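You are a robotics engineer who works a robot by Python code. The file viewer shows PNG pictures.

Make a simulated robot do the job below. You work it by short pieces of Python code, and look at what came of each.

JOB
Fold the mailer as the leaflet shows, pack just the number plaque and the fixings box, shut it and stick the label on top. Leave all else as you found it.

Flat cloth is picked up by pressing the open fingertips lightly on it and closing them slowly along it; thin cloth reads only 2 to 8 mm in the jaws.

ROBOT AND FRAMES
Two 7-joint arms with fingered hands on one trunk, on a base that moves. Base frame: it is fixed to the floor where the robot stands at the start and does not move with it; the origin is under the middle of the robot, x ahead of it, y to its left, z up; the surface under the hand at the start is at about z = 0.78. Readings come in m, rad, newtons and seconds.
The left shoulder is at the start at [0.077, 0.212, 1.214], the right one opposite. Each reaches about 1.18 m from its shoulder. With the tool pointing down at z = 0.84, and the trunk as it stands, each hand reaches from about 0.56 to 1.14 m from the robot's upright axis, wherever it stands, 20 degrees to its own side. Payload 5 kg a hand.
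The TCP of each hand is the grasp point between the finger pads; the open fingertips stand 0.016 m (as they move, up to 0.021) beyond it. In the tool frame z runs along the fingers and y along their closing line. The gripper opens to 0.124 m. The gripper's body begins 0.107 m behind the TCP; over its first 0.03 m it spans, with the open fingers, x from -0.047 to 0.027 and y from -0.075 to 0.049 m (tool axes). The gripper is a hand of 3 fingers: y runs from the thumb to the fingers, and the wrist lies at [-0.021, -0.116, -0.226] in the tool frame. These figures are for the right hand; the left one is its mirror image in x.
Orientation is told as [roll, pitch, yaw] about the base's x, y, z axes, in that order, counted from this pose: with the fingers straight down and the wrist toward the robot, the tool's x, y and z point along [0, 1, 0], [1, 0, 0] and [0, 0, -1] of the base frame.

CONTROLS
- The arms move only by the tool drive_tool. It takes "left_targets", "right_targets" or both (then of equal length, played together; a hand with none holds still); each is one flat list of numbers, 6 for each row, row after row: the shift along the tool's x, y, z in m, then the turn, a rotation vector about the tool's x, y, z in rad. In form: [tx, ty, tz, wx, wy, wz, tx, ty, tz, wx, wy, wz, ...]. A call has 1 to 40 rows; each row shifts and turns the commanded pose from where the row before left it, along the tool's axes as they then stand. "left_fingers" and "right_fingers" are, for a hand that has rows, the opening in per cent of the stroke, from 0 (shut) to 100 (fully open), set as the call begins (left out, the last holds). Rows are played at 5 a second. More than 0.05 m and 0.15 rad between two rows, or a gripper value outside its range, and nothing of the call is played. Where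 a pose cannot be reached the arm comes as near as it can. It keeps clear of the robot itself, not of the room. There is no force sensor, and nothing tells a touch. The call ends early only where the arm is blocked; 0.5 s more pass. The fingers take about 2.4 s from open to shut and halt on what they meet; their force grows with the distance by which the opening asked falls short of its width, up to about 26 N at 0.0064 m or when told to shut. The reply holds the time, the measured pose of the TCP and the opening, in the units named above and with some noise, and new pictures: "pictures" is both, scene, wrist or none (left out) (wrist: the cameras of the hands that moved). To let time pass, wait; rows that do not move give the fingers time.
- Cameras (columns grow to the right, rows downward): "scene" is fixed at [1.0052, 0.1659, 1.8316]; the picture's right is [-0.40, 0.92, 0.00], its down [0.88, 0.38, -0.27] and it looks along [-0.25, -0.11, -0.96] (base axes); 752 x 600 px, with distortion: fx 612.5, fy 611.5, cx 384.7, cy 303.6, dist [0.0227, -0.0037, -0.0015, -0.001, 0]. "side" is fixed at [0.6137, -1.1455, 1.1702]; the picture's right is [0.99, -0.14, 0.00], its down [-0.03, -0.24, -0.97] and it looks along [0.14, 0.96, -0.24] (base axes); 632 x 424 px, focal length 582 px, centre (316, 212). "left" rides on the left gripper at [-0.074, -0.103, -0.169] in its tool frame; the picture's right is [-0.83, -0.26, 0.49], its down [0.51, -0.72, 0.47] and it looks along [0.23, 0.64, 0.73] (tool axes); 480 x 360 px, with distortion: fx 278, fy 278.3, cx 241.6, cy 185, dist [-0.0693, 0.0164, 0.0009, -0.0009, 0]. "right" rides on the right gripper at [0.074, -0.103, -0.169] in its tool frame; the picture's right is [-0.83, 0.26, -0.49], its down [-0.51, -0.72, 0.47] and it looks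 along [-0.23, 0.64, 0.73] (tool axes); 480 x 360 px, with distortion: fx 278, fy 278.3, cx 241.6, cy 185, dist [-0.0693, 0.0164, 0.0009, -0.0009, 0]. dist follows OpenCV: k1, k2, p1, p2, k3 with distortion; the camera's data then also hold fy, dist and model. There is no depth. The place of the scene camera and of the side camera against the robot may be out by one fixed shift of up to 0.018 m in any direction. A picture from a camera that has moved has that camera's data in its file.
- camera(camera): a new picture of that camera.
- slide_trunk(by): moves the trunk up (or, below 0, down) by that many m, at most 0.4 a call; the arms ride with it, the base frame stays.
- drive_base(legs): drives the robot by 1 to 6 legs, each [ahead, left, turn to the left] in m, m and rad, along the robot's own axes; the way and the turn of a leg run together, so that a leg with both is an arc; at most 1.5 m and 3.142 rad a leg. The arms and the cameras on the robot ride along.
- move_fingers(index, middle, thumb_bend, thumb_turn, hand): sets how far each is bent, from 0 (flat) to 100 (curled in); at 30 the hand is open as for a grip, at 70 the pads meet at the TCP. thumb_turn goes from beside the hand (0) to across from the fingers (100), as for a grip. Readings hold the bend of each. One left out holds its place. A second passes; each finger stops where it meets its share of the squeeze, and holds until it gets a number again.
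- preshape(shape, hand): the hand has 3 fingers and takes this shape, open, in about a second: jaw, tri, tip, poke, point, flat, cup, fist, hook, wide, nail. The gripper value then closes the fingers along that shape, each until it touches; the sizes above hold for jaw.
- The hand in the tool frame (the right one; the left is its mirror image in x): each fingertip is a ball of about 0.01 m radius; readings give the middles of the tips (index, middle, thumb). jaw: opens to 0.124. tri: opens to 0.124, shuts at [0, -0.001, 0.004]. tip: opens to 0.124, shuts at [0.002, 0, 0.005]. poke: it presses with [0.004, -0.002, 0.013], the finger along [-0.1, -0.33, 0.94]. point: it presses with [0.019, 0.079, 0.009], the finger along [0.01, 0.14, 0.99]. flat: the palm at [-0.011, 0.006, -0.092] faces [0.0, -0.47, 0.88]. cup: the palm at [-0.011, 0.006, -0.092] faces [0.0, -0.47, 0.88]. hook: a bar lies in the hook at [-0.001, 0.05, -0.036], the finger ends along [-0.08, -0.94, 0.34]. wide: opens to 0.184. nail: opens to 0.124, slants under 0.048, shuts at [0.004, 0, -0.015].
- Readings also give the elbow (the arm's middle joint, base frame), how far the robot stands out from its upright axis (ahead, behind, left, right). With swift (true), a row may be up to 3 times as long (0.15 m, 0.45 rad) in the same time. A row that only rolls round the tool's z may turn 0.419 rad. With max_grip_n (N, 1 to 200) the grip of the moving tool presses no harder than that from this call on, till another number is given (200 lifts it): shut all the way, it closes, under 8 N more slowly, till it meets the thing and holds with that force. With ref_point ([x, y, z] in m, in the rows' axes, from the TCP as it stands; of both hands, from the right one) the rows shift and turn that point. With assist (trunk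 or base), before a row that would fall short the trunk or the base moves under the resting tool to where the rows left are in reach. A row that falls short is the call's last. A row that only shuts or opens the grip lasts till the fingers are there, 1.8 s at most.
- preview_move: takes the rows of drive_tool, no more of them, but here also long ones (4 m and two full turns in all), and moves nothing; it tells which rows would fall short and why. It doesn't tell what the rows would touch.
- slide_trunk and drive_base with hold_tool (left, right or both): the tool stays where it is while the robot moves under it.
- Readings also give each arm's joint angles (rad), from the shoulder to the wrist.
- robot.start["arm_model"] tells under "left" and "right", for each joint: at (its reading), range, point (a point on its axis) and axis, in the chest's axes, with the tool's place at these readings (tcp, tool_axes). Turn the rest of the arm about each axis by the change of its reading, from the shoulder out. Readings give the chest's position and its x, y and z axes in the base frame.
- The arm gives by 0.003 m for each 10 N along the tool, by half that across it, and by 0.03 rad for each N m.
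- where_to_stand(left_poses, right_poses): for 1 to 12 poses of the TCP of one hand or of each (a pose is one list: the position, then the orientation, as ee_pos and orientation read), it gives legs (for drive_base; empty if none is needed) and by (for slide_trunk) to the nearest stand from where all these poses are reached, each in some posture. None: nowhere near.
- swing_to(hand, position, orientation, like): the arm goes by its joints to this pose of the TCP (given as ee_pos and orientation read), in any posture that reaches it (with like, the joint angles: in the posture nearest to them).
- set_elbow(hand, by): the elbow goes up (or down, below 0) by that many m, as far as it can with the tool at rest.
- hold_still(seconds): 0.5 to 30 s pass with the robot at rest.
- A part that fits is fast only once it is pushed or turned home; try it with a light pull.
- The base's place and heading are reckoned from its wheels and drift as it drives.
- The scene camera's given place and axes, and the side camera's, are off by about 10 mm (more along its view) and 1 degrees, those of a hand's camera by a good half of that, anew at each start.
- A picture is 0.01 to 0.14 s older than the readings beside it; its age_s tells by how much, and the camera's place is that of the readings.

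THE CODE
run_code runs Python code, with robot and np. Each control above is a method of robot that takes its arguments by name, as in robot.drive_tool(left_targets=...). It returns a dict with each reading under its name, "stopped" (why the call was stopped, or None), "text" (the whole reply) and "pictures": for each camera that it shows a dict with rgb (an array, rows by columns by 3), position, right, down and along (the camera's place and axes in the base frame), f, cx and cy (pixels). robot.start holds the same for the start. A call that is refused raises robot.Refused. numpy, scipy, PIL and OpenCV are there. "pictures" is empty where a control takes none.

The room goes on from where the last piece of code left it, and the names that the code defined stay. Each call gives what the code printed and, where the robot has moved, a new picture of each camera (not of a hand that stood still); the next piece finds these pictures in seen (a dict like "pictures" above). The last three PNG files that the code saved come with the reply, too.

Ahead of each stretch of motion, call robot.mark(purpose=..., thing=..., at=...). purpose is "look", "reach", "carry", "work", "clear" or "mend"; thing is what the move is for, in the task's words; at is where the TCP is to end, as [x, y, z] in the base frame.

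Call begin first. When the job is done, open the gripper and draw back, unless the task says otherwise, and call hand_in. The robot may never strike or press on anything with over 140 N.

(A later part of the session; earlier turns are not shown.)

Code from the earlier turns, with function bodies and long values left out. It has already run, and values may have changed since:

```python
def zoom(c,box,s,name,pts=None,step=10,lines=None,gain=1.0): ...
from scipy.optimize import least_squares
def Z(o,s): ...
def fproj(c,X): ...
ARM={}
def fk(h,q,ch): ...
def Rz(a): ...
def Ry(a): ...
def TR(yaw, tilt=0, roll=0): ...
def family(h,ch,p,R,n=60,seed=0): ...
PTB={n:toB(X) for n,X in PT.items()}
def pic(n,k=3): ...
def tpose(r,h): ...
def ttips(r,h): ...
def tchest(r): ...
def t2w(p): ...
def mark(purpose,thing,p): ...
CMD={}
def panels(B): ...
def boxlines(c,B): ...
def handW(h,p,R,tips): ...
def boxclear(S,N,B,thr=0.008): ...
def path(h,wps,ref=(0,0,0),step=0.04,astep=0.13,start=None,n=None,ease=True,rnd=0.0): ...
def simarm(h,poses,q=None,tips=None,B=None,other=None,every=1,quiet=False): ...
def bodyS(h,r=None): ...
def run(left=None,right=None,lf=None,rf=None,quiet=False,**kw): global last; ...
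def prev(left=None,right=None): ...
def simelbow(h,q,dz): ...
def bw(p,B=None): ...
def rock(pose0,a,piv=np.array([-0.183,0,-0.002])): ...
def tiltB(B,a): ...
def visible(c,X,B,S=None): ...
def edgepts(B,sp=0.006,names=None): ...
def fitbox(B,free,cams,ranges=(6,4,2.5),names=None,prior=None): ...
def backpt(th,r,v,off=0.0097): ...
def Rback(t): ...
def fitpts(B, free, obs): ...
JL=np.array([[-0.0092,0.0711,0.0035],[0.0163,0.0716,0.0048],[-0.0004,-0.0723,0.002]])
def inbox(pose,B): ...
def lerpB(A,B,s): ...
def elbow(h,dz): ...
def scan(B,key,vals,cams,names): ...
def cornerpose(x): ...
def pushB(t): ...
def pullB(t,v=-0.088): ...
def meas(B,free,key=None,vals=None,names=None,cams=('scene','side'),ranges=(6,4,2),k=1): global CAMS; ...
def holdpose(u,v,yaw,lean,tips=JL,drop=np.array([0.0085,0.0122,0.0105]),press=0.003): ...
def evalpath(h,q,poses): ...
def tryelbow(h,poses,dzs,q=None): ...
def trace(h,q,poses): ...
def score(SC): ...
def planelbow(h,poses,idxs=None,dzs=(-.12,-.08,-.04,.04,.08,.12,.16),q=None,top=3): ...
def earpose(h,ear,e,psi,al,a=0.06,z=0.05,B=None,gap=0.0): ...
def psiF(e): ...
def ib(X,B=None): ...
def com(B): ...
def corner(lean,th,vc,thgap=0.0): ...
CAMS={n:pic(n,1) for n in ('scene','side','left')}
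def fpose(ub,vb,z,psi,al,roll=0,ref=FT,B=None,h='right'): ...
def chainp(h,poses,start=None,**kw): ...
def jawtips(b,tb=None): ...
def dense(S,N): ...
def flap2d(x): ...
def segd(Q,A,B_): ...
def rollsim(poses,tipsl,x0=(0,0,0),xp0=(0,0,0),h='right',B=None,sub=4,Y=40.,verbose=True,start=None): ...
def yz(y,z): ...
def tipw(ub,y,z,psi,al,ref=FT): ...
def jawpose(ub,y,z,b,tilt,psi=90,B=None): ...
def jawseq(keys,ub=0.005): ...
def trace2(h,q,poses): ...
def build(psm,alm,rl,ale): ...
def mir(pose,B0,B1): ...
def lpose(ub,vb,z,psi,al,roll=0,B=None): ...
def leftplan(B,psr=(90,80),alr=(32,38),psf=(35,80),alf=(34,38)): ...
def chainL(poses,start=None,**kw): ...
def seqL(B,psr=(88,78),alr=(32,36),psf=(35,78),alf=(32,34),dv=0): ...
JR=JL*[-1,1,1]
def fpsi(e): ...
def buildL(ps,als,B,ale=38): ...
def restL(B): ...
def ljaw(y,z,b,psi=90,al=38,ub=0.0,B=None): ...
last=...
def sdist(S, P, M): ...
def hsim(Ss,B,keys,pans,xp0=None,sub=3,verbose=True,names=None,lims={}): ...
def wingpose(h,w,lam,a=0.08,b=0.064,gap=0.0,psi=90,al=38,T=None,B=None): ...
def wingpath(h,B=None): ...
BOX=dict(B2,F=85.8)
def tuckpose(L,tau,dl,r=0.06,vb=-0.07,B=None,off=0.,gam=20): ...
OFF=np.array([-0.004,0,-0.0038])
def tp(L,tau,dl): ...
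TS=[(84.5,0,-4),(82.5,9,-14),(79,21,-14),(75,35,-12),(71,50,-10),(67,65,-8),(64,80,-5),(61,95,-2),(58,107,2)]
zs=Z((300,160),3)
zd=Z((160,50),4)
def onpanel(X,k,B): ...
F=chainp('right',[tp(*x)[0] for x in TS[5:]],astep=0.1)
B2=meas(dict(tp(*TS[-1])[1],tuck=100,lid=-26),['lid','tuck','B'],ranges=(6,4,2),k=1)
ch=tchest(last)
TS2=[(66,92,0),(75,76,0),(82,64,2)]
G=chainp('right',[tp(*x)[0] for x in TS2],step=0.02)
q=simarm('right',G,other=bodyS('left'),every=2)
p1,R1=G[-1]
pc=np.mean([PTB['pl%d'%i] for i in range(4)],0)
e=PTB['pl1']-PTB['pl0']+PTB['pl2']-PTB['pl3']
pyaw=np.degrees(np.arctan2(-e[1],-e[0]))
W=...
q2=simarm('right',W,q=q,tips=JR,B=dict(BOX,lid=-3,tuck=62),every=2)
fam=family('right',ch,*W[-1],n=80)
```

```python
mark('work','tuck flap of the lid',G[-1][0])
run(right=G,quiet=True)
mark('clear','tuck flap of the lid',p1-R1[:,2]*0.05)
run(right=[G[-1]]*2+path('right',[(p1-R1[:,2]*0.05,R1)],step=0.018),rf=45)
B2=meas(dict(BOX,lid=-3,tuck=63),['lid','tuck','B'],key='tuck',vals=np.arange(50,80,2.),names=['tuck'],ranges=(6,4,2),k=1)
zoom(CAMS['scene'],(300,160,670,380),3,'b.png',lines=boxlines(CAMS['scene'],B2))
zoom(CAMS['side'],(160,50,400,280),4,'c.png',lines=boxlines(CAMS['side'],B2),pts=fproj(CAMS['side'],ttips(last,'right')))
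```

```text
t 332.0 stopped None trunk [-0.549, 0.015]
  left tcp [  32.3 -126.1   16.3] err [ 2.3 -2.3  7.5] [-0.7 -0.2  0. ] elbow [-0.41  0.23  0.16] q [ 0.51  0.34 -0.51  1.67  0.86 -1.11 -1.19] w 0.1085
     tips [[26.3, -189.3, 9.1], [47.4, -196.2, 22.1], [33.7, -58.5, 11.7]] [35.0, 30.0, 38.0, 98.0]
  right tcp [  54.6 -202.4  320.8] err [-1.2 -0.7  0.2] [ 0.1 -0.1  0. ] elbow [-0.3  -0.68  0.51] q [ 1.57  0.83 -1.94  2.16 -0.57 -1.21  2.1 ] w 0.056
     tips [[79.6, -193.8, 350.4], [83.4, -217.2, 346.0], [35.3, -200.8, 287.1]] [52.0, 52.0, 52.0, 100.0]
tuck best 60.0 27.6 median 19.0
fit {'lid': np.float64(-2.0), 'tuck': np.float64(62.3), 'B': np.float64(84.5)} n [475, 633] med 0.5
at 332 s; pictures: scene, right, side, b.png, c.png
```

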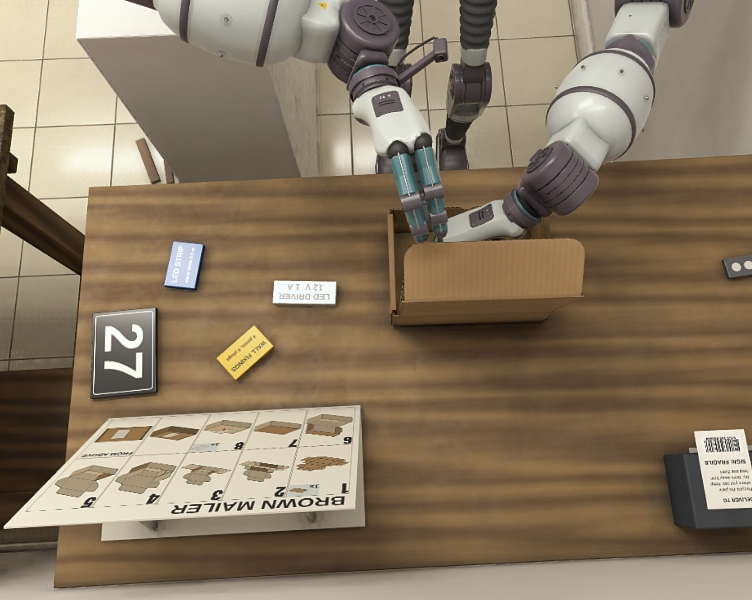

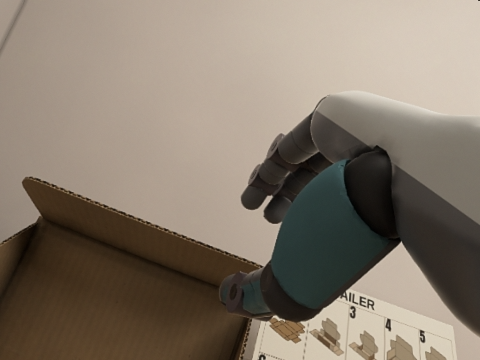

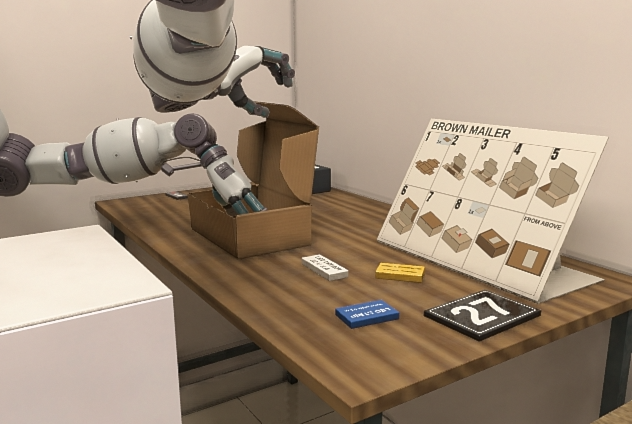

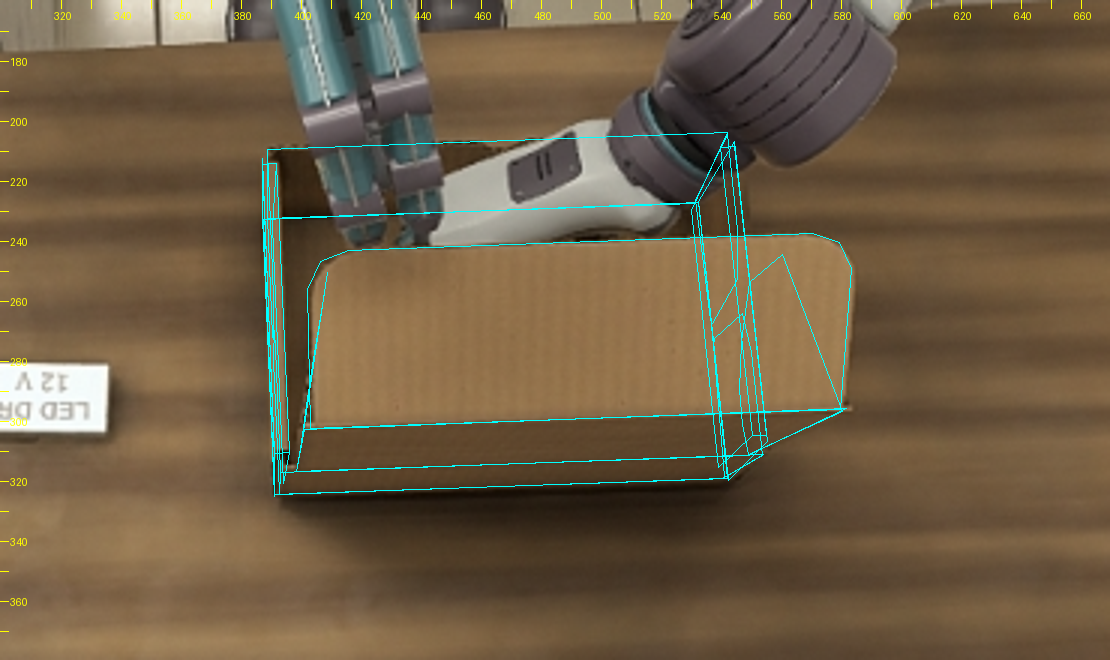

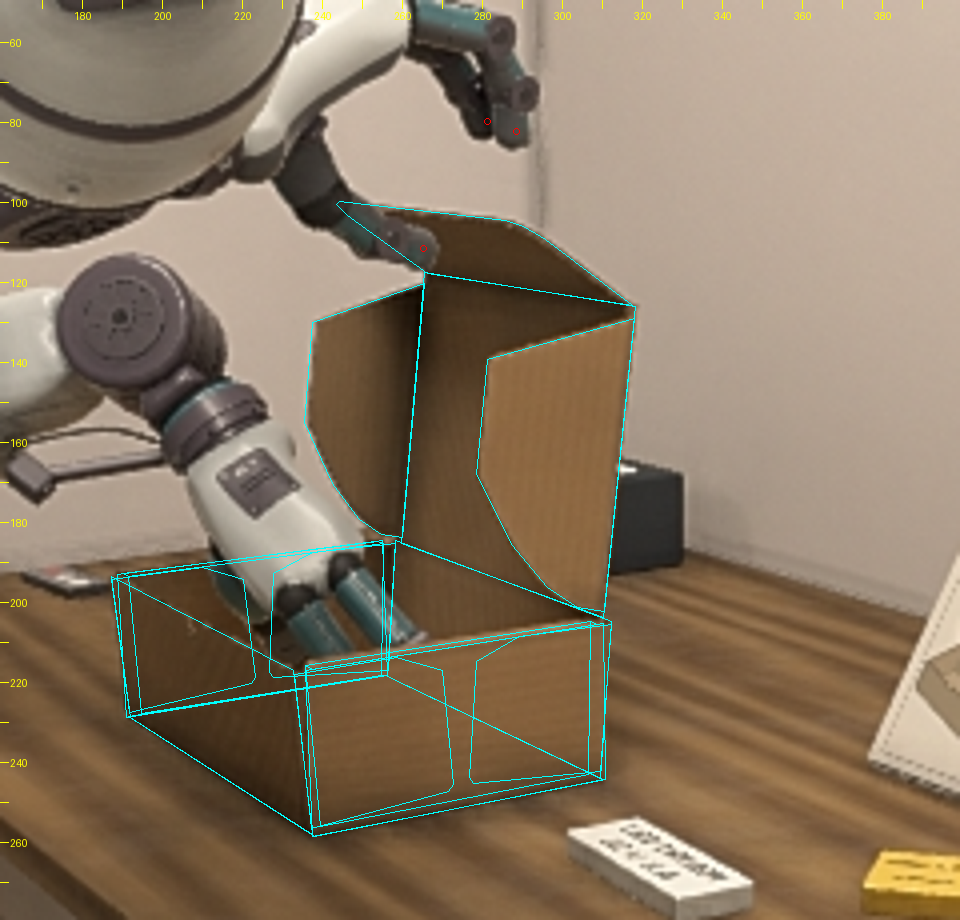

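```python
BOX=dict(BOX,lid=-2.0,tuck=62.3,B=84.7)
ch=tchest(last)
pl,Rl=CMD['left']
def stoppose(psi=-10,gam=-45,tilt=0,gap=0.0,vb=0.095,z=0.032,B=None):
    B=BOX if B is None else B;R=Rz(B['yaw'])@TR(psi,tilt)@Ry(gam)
    return bw((0.0876+z/np.tan(np.radians(B['B']))+0.011+gap,vb,z),B)-R@JL[2],R
for psi,gam in[(-10,-45),(-15,-35),(-25,-40)]:
    ps,Rs=stoppose(psi,gam,gap=0.008)
    print(psi,gam,np.round(ib(ps),3),np.round(ib(ps+JL@Rs.T),3).tolist())
    S,N=handW('left',ps,Rs,JL);print(boxclear(S,N,BOX,0.03))
    Lp=path('left',[(pl+[-0.005,0,0.04],Rl),(bw((-0.035,0.0,0.135)),Rl),(bw((-0.04,0.16,0.15)),Rz(20)@Rl),(bw((0.03,0.25,0.14)),TR(-35)@Ry(-25)),(bw((0.16,0.21,0.08)),Rs),(ps,Rs)],rnd=0.8)
    print(len(Lp))
    q=simarm('left',Lp,tips=JL,B=BOX,every=2 if psi==-10 else 5);print(np.round(q,2),evalpath('left',np.array(last['left_joint angles']),Lp)[1])
```

```text
-10 -45 [0.181 0.084 0.033] [[0.25, 0.063, 0.037], [0.253, 0.08, 0.018], [0.11, 0.095, 0.032]]
{'base': 'thbT 29', 'B': 'thb 9', 'eBL': 'thb 14', 'lid': 'thb 18', 'wL': 'thb 19', 'sL': 'thb 19', 'tL': 'thb 25', 'iL': 'thb 21'}
24
 0 e0 el[-0.41  0.23  0.16] lim0.75 arm 136 table hand 15 table {}
 2 e0 el[-0.41  0.25  0.17] lim0.63 arm 154 wallL hand 91 table {}
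 4 e0 el[-0.42  0.28  0.17] lim0.51 arm 123 wallL hand 126 table {}
 6 e0 el[-0.46  0.32  0.18] lim0.45 arm 85 wallL hand 133 table {}
 8 e0 el[-0.46  0.32  0.18] lim0.49 arm 77 wallL hand 135 table {'wL': 'mid 3'}
10 e0 el[-0.44  0.31  0.18] lim0.60 arm 87 wallL hand 130 table {}
12 e0 el[-0.42  0.3   0.19] lim0.54 arm 96 wallL hand 129 table {}
14 e0 el[-0.4   0.3   0.19] lim0.48 arm 103 wallL hand 125 table {}
16 e0 el[-0.38  0.27  0.2 ] lim0.53 arm 104 wallL hand 105 table {}
18 e0 el[-0.35  0.23  0.2 ] lim0.67 arm 117 wallL hand 75 table {}
20 e0 el[-0.33  0.19  0.2 ] lim0.63 arm 134 table hand 45 table {}
22 e0 el[-0.32  0.15  0.2 ] lim0.55 arm 113 table hand 17 table {'B': 'thb 5', 'eBL': 'thb 6'}
23 e0 el[-0.32  0.14  0.2 ] lim0.53 arm 106 table hand 10 table {}
[ 0.73  0.13  0.02  1.05  0.96 -1.11 -0.14] clear 75 lim 0.44 err 0 j6 1.11 dq 0.10 el [-0.32  0.14  0.2 ]
-15 -35 [0.18  0.078 0.033] [[0.246, 0.05, 0.036], [0.252, 0.069, 0.02], [0.11, 0.095, 0.032]]
{'base': 'thbT 29', 'B': 'thb 9', 'eBL': 'thb 15', 'lid': 'cam 7', 'wL': 'cam 1', 'sL': 'thb 23', 'tL': 'thb 25', 'iL': 'thb 23'}
24
 0 e0 el[-0.41  0.23  0.16] lim0.75 arm 136 table hand 15 table {}
 5 e0 el[-0.44  0.3   0.18] lim0.48 arm 105 wallL hand 129 table {}
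10 e0 el[-0.44  0.31  0.18] lim0.60 arm 86 wallL hand 131 table {}
15 e0 el[-0.39  0.29  0.2 ] lim0.47 arm 103 wallL hand 119 table {}
20 e0 el[-0.32  0.2   0.21] lim0.65 arm 152 table hand 45 table {}
23 e0 el[-0.31  0.15  0.2 ] lim0.55 arm 130 table hand 12 table {'lid': 'cam 7', 'wL': 'cam 1'}
[ 0.75  0.15 -0.07  1.09  0.86 -1.13 -0.15] clear 75 lim 0.44 err 0 j6 1.13 dq 0.11 el [-0.31  0.15  0.2 ]
-25 -40 [0.176 0.066 0.033] [[0.236, 0.027, 0.037], [0.245, 0.044, 0.019], [0.11, 0.095, 0.032]]
{'base': 'thbT 29', 'B': 'thbT 9', 'eBL': 'thb 20', 'lid': 'cam 15', 'wL': 'cam 15', 'sL': 'thb 26', 'iL': 'thb 26'}
24
 0 e0 el[-0.41  0.23  0.16] lim0.75 arm 136 table hand 15 table {}
 5 e0 el[-0.44  0.3   0.18] lim0.48 arm 103 wallL hand 130 table {}
10 e0 el[-0.44  0.31  0.18] lim0.60 arm 87 wallL hand 130 table {}
15 e0 el[-0.39  0.29  0.2 ] lim0.47 arm 103 wallL hand 117 table {}
20 e0 el[-0.28  0.2   0.24] lim0.65 arm 149 table hand 42 table {}
23 e0 el[-0.27  0.14  0.23] lim0.55 arm 119 table hand 11 table {}
[ 0.85  0.15 -0.07  0.89  1.03 -1.22 -0.35] clear 75 lim 0.44 err 0 j6 1.14 dq 0.17 el [-0.27  0.14  0.23]
at 332 s; pictures: none, as the robot has not moved
```

```python
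def stoppose(psi=-15,gam=-48,tilt=0,gap=0.0,vb=0.095,z=0.036,B=None):
    B=BOX if B is None else B;R=Rz(B['yaw'])@TR(psi,tilt)@Ry(gam)
    return bw((0.0876+z/np.tan(np.radians(B['B']))+0.011+gap,vb,z),B)-R@JL[2],R
ps,Rs=stoppose(gap=0.010)
Lp=path('left',[(pl+[-0.008,0,0.04],Rl),(bw((-0.045,0.0,0.135)),Rl),(bw((-0.055,0.15,0.145)),Rz(8)@Rl),(bw((0.01,0.25,0.135)),TR(-45)@Ry(-25)),(bw((0.165,0.21,0.075)),Rz(-6)@Rs),(ps+[0,0.05,0.005],Rs),(ps,Rs)],rnd=0.7)
print(len(Lp))
Rp=TR(pyaw,1.0)@Ry(2)
print('tip z',np.round((JR@Rp.T)[:,2]*1000,1))
pg=pc.copy();pg[2]=0.0
pg[:2]-=(Rp@np.array([-0.002,0,0.004]))[:2]
W=path('right',[(np.array([0.04,-0.36,0.31]),TR(-15,28)),(np.array([0.10,-0.6,0.2]),TR(-60,8)),(pg+[0,0,0.085],Rp),(pg+[0,0,0.04],None)],rnd=1.0,n=len(Lp))
simarm('left',Lp,tips=JL,B=BOX,every=1,other=[np.r_[handW('right',p,R,JR)[0]] for p,R in W])
simarm('right',W,tips=JR,B=BOX,every=3)
prev(left=Lp,right=W)
```

```text
25
tip z [-1.9 -4.1 -3.2]
 0 e0 el[-0.41  0.23  0.16] lim0.75 arm 136 table hand 14 table other 112 {}
 1 e0 el[-0.41  0.24  0.16] lim0.72 arm 159 table hand 51 table other 98 {}
 2 e0 el[-0.41  0.25  0.17] lim0.63 arm 153 wallL hand 86 table other 95 {}
 3 e0 el[-0.41  0.26  0.17] lim0.55 arm 141 wallL hand 114 table other 101 {}
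 4 e0 el[-0.42  0.28  0.17] lim0.51 arm 121 wallL hand 124 table other 138 {}
 5 e0 el[-0.44  0.3   0.18] lim0.48 arm 96 wallL hand 127 table other 190 {}
 6 e0 el[-0.46  0.33  0.19] lim0.46 arm 73 wallL hand 129 table other 231 {}
 7 e0 el[-0.47  0.34  0.19] lim0.46 arm 56 wallL hand 131 table other 261 {}
 8 e0 el[-0.46  0.34  0.19] lim0.51 arm 57 wallL hand 130 table other 287 {}
 9 e0 el[-0.45  0.34  0.2 ] lim0.56 arm 60 wallL hand 127 table other 311 {}
10 e0 el[-0.44  0.34  0.2 ] lim0.60 arm 64 wallL hand 126 table other 339 {}
11 e0 el[-0.43  0.33  0.2 ] lim0.57 arm 67 wallL hand 124 table other 369 {}
12 e0 el[-0.42  0.33  0.2 ] lim0.53 arm 70 wallL hand 123 table other 400 {}
13 e0 el[-0.41  0.33  0.21] lim0.51 arm 73 wallL hand 123 table other 433 {}
14 e0 el[-0.4   0.32  0.21] lim0.48 arm 75 wallL hand 122 table other 469 {}
15 e0 el[-0.39  0.32  0.21] lim0.45 arm 79 wallL hand 117 table other 506 {}
16 e0 el[-0.37  0.31  0.21] lim0.47 arm 89 wallL hand 107 table other 534 {}
17 e0 el[-0.35  0.29  0.22] lim0.51 arm 93 wallL hand 94 table other 555 {}
18 e0 el[-0.33  0.27  0.22] lim0.56 arm 98 wallL hand 80 table other 574 {}
19 e0 el[-0.31  0.25  0.23] lim0.62 arm 103 wallL hand 65 table other 594 {}
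20 e0 el[-0.29  0.23  0.24] lim0.68 arm 113 wallL hand 50 table other 609 {}
21 e0 el[-0.29  0.21  0.23] lim0.68 arm 125 table hand 36 table other 600 {}
22 e0 el[-0.29  0.19  0.22] lim0.64 arm 112 table hand 23 table other 578 {}
23 e0 el[-0.29  0.17  0.22] lim0.60 arm 105 table hand 16 table other 546 {}
24 e0 el[-0.29  0.16  0.22] lim0.58 arm 103 table hand 14 table other 524 {}
 0 e0 el[-0.3  -0.68  0.51] lim0.34 arm 210 cab hand 254 table {}
 3 e0 el[-0.32 -0.7   0.55] lim0.28 arm 240 cab hand 256 driver {}
 6 e0 el[-0.34 -0.71  0.57] lim0.29 arm 274 cab hand 246 lf3 {}
 9 e0 el[-0.35 -0.72  0.57] lim0.39 arm 283 cab hand 217 lf3 {}
12 e0 el[-0.35 -0.72  0.56] lim0.55 arm 288 cab hand 188 lf2 {}
15 e0 el[-0.35 -0.72  0.55] lim0.56 arm 299 cab hand 154 lf2 {}
18 e0 el[-0.33 -0.7   0.53] lim0.59 arm 256 lf3 hand 127 lf2 {}
21 e0 el[-0.31 -0.68  0.5 ] lim0.64 arm 197 lf2 hand 89 table {}
24 e0 el[-0.29 -0.65  0.46] lim0.72 arm 153 lf2 hand 28 table {}
['every row is in reach']
at 335 s; pictures: scene, side
```

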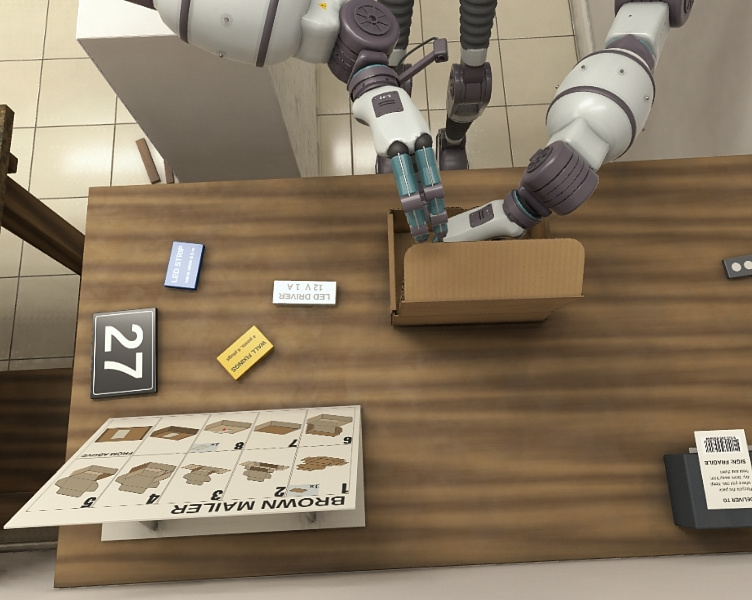

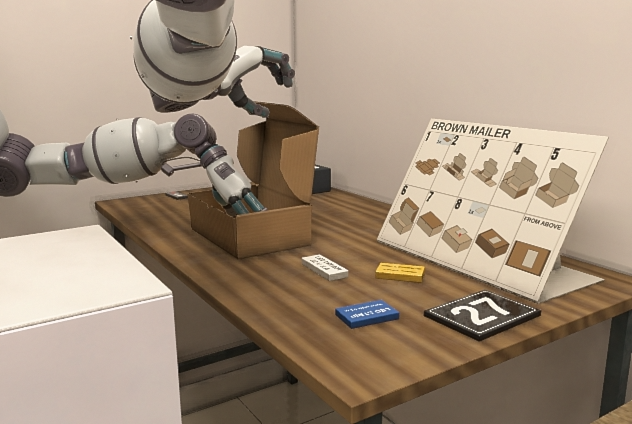

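```python
ql=np.array(last['left_joint angles'])
for dz in(0,-0.02,-0.035,-0.05):
    q=simelbow('left',ql,dz) if dz else ql
    print(dz,np.round(q,2),np.round(fk('left',q,ch)[2][3],3),evalpath('left',q,Lp)[1])
    qq,o=trace2('left',q,Lp);print(np.round(o[:,0]*1000).astype(int),np.round(o[:,1].min(),2))
print(ARM['left']['lim'])
```

```text
0 [ 0.51  0.34 -0.51  1.67  0.86 -1.11 -1.19] [-0.412  0.227  0.16 ] clear 56 lim 0.45 err 0 j6 1.12 dq 0.15 el [-0.29  0.16  0.22]
[136 159 153 141 121  96  73  56  57  60  64  67  70  73  75  79  89  93  98 103 113 125 112 105 103] 0.45
-0.02 [ 0.45  0.22 -0.37  1.67  0.78 -1.21 -1.29] [-0.433  0.179  0.14 ] clear 103 lim 0.30 err 0 j6 1.22 dq 0.15 el [-0.29  0.12  0.21]
[128 151 173 192 180 158 137 122 124 128 132 135 137 138 126 113 108 105 103 103 113 125 112 105 103] 0.3
-0.035 [ 0.41  0.07 -0.2   1.67  0.68 -1.33 -1.43] [-0.454  0.113  0.125] clear 103 lim 0.13 err 0 j6 1.32 dq 0.15 el [-0.28  0.07  0.22]
[123 145 168 186 193 196 200 202 201 197 193 189 177 158 139 120 109 105 103 103 113 125 112 105 103] 0.13
-0.05 [ 0.4   0.01 -0.15  1.67  0.64 -1.37 -1.48] [-0.46   0.088  0.123] clear 103 lim 0.08 err 0 j6 1.35 dq 0.15 el [-0.28  0.05  0.23]
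[122 145 167 185 192 195 198 200 199 194 190 187 177 158 139 120 109 105 103 103 113 125 112 105 103] 0.08
[[-1.152  2.967]
 [-0.401  2.566]
 [-2.566  2.566]
 [ 0.035  2.513]
 [-2.862  2.862]
 [-2.007  2.007]
 [-3.002  3.002]]
at 335 s; pictures: none, as the robot has not moved
```

```python
Rp=TR(pyaw,1.0)@Ry(-2.5)
print('tip z',np.round((JR@Rp.T)[:,2]*1000,1))
pg=pc.copy();pg[2]=0.0
pg[:2]-=(Rp@np.array([-0.002,0,0.004]))[:2]
mark('reach','number plaque',pg+[0,0,0.011])
elbow('left',-0.02)
Lp=path('left',[(pl+[-0.008,0,0.04],Rl),(bw((-0.045,0.0,0.135)),Rl),(bw((-0.055,0.15,0.145)),Rz(8)@Rl),(bw((0.01,0.25,0.135)),TR(-45)@Ry(-25)),(bw((0.165,0.21,0.075)),Rz(-6)@Rs),(ps+[0,0.05,0.005],Rs),(ps,Rs)],rnd=0.7)
W=path('right',[(np.array([0.04,-0.36,0.31]),TR(-15,28)),(np.array([0.10,-0.6,0.2]),TR(-60,8)),(pg+[0,0,0.085],Rp),(pg+[0,0,0.038],None)],rnd=1.0,n=len(Lp))
qq,o=trace2('left',np.array(last['left_joint angles']),Lp);print(np.round(o[:,0]*1000).astype(int),o[:,1].min())
if o[:,0].min()>0.095:
    run(left=Lp,right=W,rf=100)
    cs=pic('scene',2);cd=pic('side',3)
    PL=[PTB['pl%d'%i] for i in(0,1,2,3,0)]
    zoom(cs,(300,160,670,380),3,'b.png',lines=boxlines(cs,BOX),pts=fproj(cs,ttips(last,'left')))
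    zoom(cd,(400,210,560,350),6,'c.png',lines=[fproj(cd,PL)],pts=fproj(cd,ttips(last,'right')))
    cr=pic('right',2)
    zoom(cr,(100,60,420,360),3,'a.png',lines=[fproj(cr,PL)],pts=fproj(cr,ttips(last,'right')),gain=1.5)
```

```text
tip z [-2.7 -2.8 -3.3]
t 335.6 stopped None trunk [-0.549, 0.015]
  left tcp [  32.  -126.4   16.4] err [ 2.  -2.6  7.6] [-0.8 -0.3  0.1] elbow [-0.43  0.19  0.15] q [ 0.46  0.25 -0.4   1.67  0.81 -1.19 -1.26] w 0.109
     tips [[26.2, -188.7, 10.5], [47.2, -196.5, 22.5], [33.3, -57.2, 12.2]] [35.0, 30.0, 38.0, 98.0]
  right tcp [  54.8 -202.2  320.6] err [-1.  -0.5 -0. ] [ 0.1 -0.1  0. ] elbow [-0.3  -0.68  0.51] q [ 1.57  0.83 -1.94  2.16 -0.57 -1.21  2.1 ] w 0.056
     tips [[79.8, -193.6, 350.2], [83.7, -217.0, 345.8], [35.5, -200.6, 286.9]] [52.0, 52.0, 52.0, 100.0]
[130 153 175 182 164 141 119 104 106 110 113 117 119 121 119 108 103 105 103 103 113 125 112 105 103] 0.3363523350708222
t 342.8 stopped None trunk [-0.549, 0.015]
  left tcp [205.8 -46.5  37.2] err [-2.7 -2.6  0.1] [-0.   0.2 -0.2] elbow [-0.29  0.13  0.21] q [ 0.78  0.1   0.08  0.96  1.   -1.19 -0.25] w 0.1157
     tips [[271.3, -74.7, 41.2], [275.4, -57.8, 22.5], [136.3, -27.6, 36.0]] [30.0, 30.0, 34.0, 97.0]
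  right tcp [ 136.3 -712.9   36.1] err [-0.7  0.9 -1.9] [ 0.1 -0.  -0.1] elbow [-0.28 -0.63  0.46] q [ 1.44  0.72 -1.76  0.95  0.94 -1.32  1.94] w 0.1191
     tips [[148.1, -783.3, 32.2], [123.1, -784.6, 33.1], [132.6, -641.0, 33.7]] [30.0, 30.0, 33.0, 97.0]
at 345 s; pictures: scene, right, left, side, b.png, c.png, a.png
```

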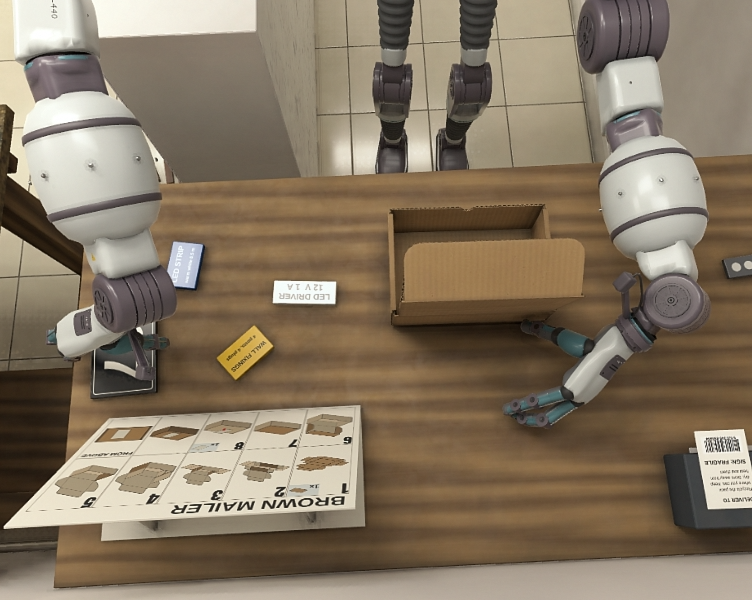

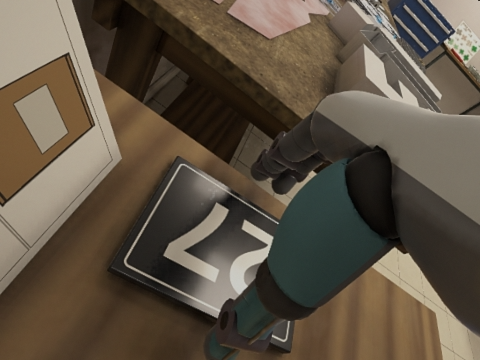

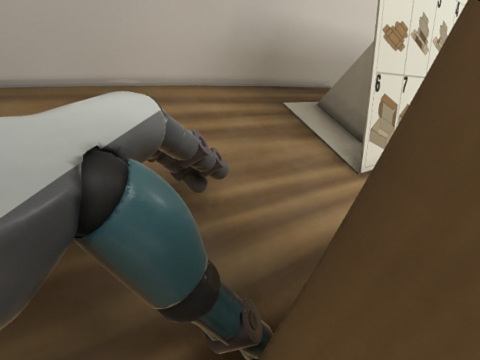

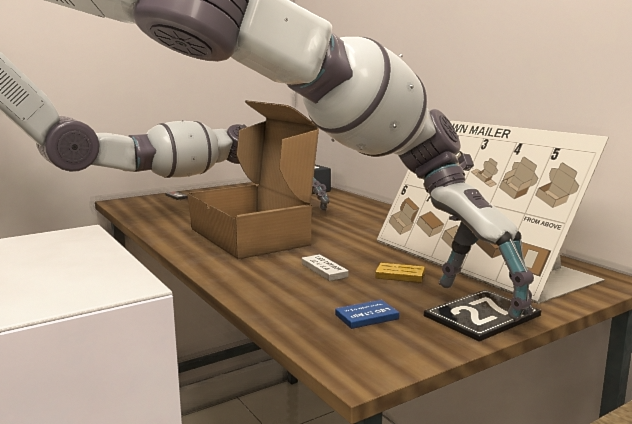

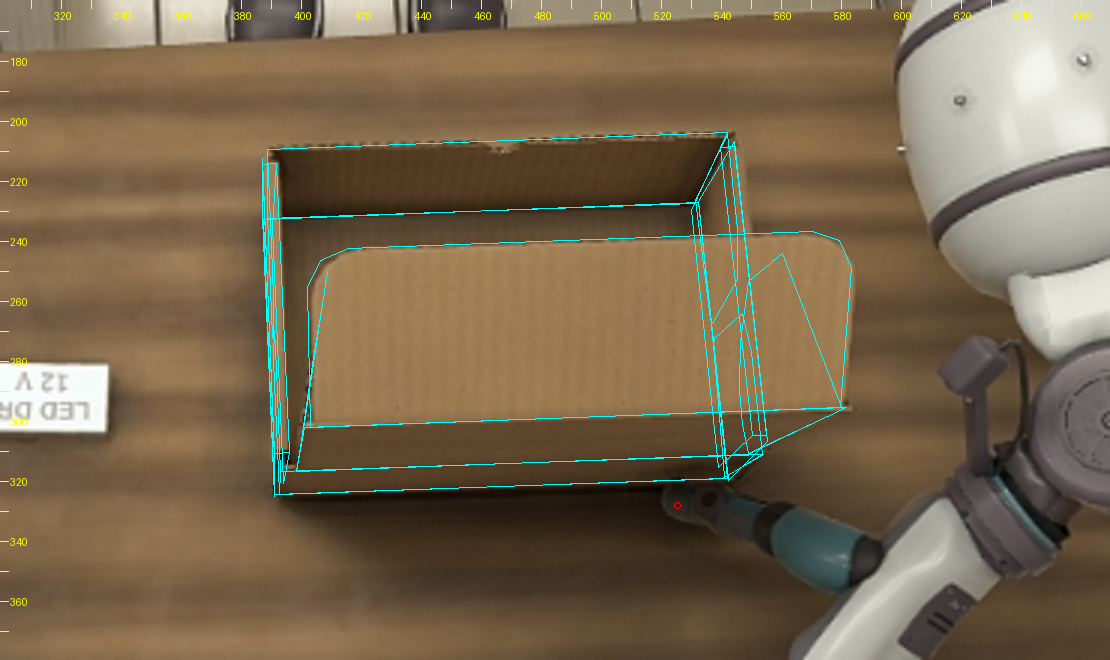

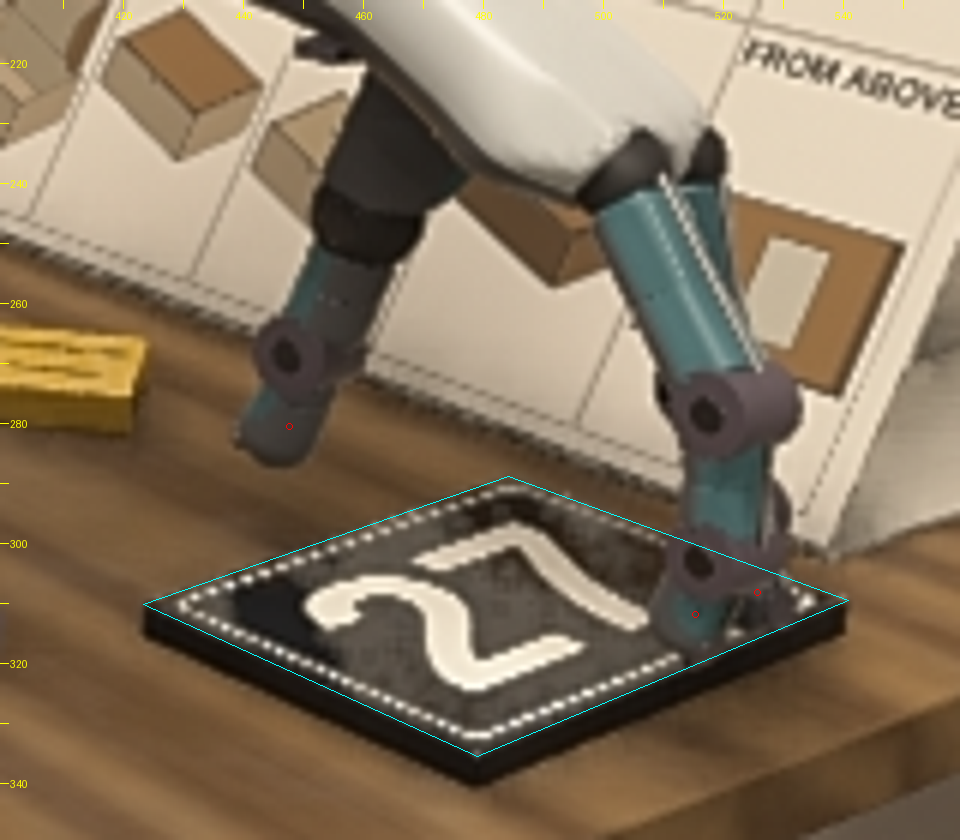

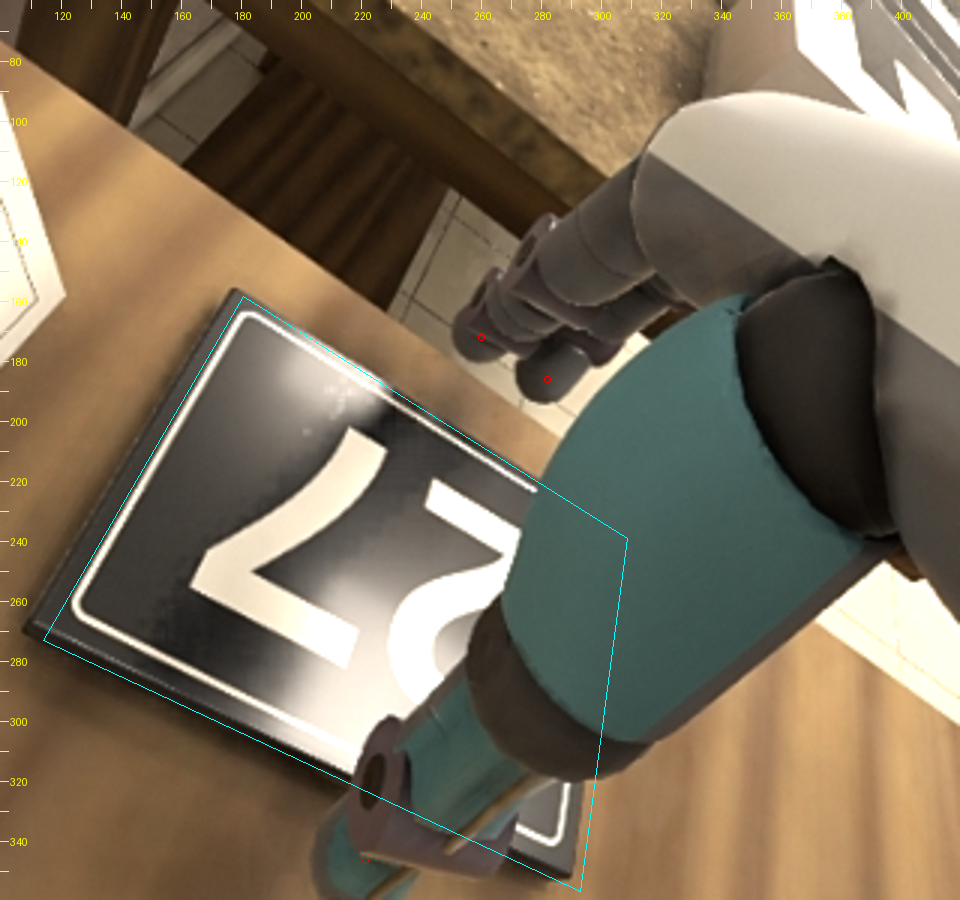

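```python
za=Z((100,60),3)
obs=[('pl3',za(235,288)),('pl2',za(33,621)),('pl1',za(570,877))]
def res(x): return np.r_[np.concatenate([fproj(cr,PTB[k]+x/1000)[0]-uv for k,uv in obs]),x[2]*0.3]
s=least_squares(res,np.zeros(3));print(s.x,np.round(s.fun,1))
d=s.x/1000
p,R=CMD['right']
tgt=p+np.array([np.clip(d[0],-.005,.005),np.clip(d[1],-.003,.003)-0.001,-0.025])
P=path('right',[(tgt+[0,0,0.012],R),(tgt,R)],step=0.007)
print(len(P),np.round(tgt*1000,1))
run(right=P)
cd=pic('side',3);cr=pic('right',2)
zoom(cd,(400,210,560,350),6,'c.png',lines=[fproj(cd,PL)],pts=fproj(cd,ttips(last,'right')))
zoom(cr,(100,60,420,360),3,'a.png',lines=[fproj(cr,PL+d)],pts=fproj(cr,ttips(last,'right')),gain=1.5)
```

```text
[ 3.773 -2.262 -0.817] [ 0.1 -0.8  0.1  0.7 -0.3 -0.3 -0.2]
5 [ 140.7 -717.1   13. ]
t 348.0 stopped None trunk [-0.549, 0.015]
  left tcp [206.1 -46.6  37.5] err [-2.4 -2.7  0.4] [-0.1  0.1 -0.2] elbow [-0.29  0.13  0.21] q [ 0.78  0.1   0.08  0.95  1.   -1.19 -0.25] w 0.1157
     tips [[271.6, -74.7, 41.6], [275.7, -57.9, 22.9], [136.6, -27.7, 36.2]] [30.0, 30.0, 34.0, 97.0]
  right tcp [ 139.5 -715.9   11.6] err [-1.2  1.2 -1.4] [ 0.1 -0.  -0.1] elbow [-0.27 -0.62  0.44] q [ 1.41  0.68 -1.79  0.87  0.96 -1.27  1.93] w 0.1191
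     tips [[151.3, -786.3, 7.7], [126.4, -787.5, 8.6], [135.8, -644.0, 9.2]] [30.0, 30.0, 33.0, 97.0]
at 349 s; pictures: scene, right, side, c.png, a.png
```

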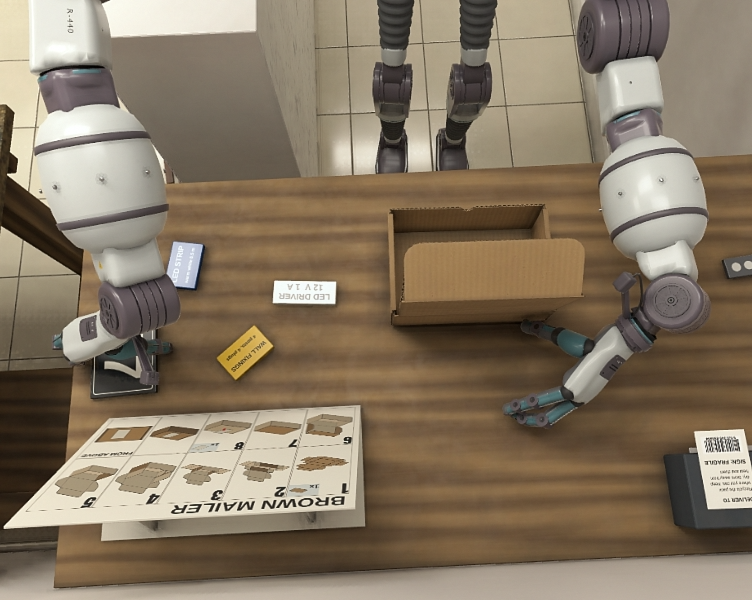

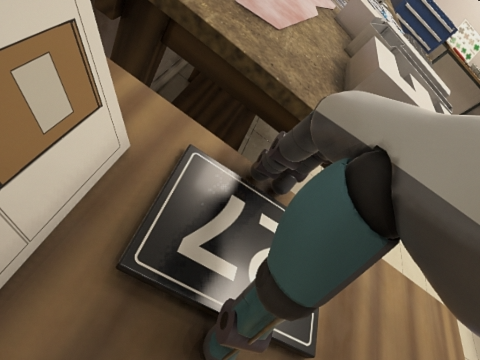

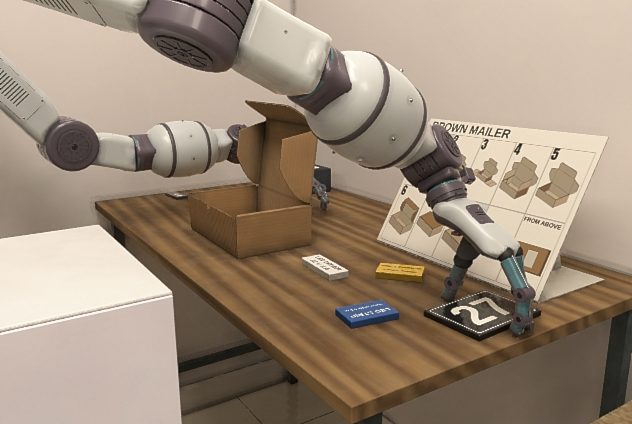

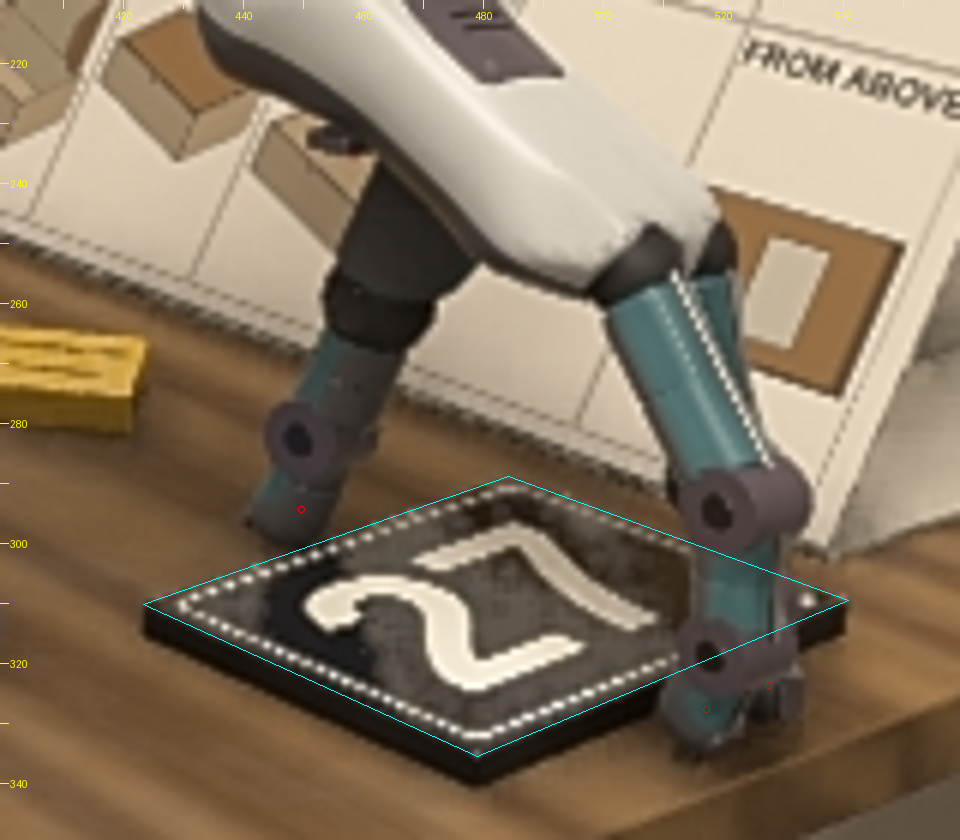

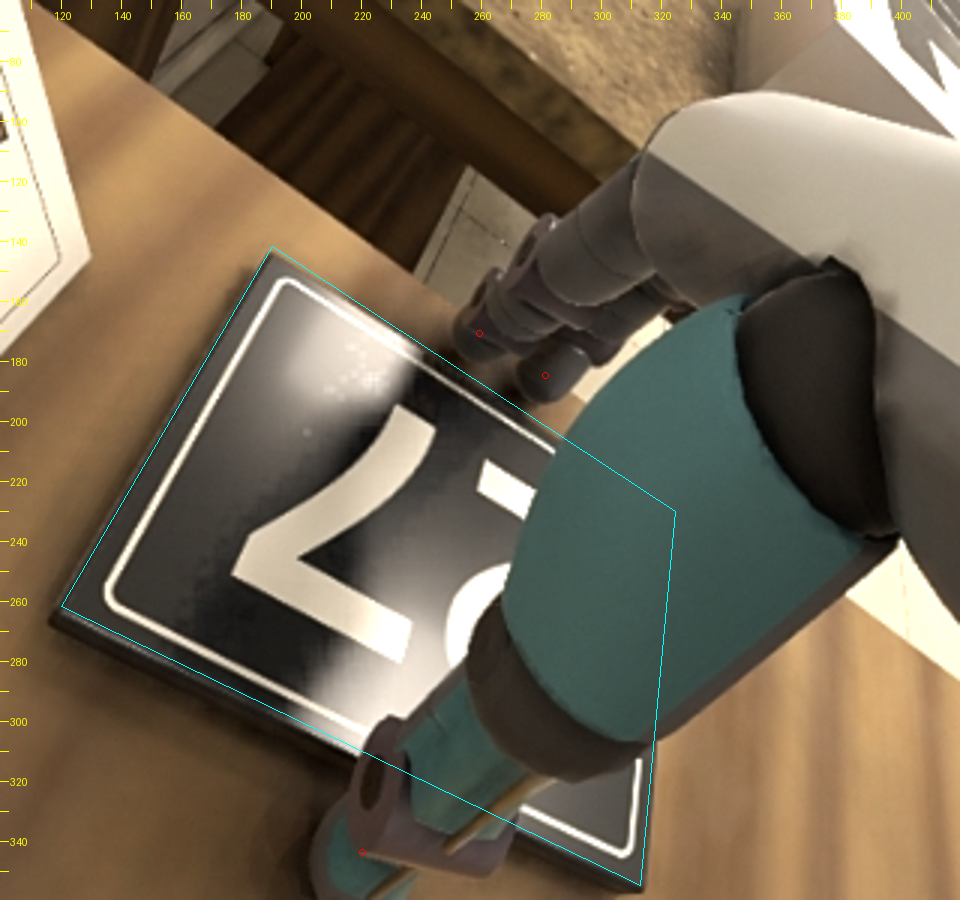

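```python
p,R=CMD['right']
z0=tpose(last,'right')[0][2]
run(right=[(p+[0,0,-0.0022],R)])
dz=(tpose(last,'right')[0][2]-z0)*1000;print('moved',dz)
if dz>-1.3:
    run(right=[CMD['right']],rf=0)
cd=pic('side',3);cr=pic('right',2)
zoom(cd,(400,210,560,350),6,'c.png',lines=[fproj(cd,PL)],pts=fproj(cd,ttips(last,'right')))
zoom(cr,(100,60,420,360),3,'a.png',lines=[fproj(cr,PL+d)],pts=fproj(cr,ttips(last,'right')),gain=1.5)
```

```text
t 351.2 stopped None trunk [-0.549, 0.015]
  left tcp [206.  -46.5  37.7] err [-2.5 -2.6  0.6] [-0.1  0.1 -0.2] elbow [-0.29  0.13  0.21] q [ 0.78  0.1   0.08  0.95  1.   -1.19 -0.25] w 0.1157
     tips [[271.5, -74.7, 41.8], [275.6, -57.8, 23.1], [136.5, -27.6, 36.4]] [30.0, 30.0, 34.0, 97.0]
  right tcp [ 138.8 -716.3   11.8] err [-2.   0.8  1. ] [ 0.  -0.  -0.1] elbow [-0.27 -0.62  0.44] q [ 1.41  0.68 -1.79  0.87  0.95 -1.27  1.93] w 0.1191
     tips [[150.6, -786.7, 8.0], [125.6, -788.0, 8.9], [135.0, -644.4, 9.3]] [30.0, 30.0, 33.0, 97.0]
moved 0.1999999255740681
t 352.0 stopped None trunk [-0.549, 0.015]
  left tcp [205.8 -46.4  37.2] err [-2.8 -2.5  0.1] [-0.1  0.1 -0.2] elbow [-0.29  0.13  0.21] q [ 0.78  0.1   0.08  0.95  1.   -1.19 -0.25] w 0.1157
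     tips [[271.2, -74.5, 41.3], [275.3, -57.7, 22.6], [136.3, -27.5, 35.9]] [30.0, 30.0, 34.0, 97.0]
  right tcp [ 138.5 -716.3   11.7] err [-2.2  0.8  0.9] [ 0.1 -0.  -0.1] elbow [-0.27 -0.62  0.44] q [ 1.41  0.68 -1.78  0.87  0.95 -1.27  1.93] w 0.1063
     tips [[149.1, -779.3, 7.3], [125.3, -783.4, 8.4], [135.8, -650.5, 7.2]] [36.0, 33.0, 38.0, 98.0]
at 353 s; pictures: scene, right, side, c.png, a.png
```

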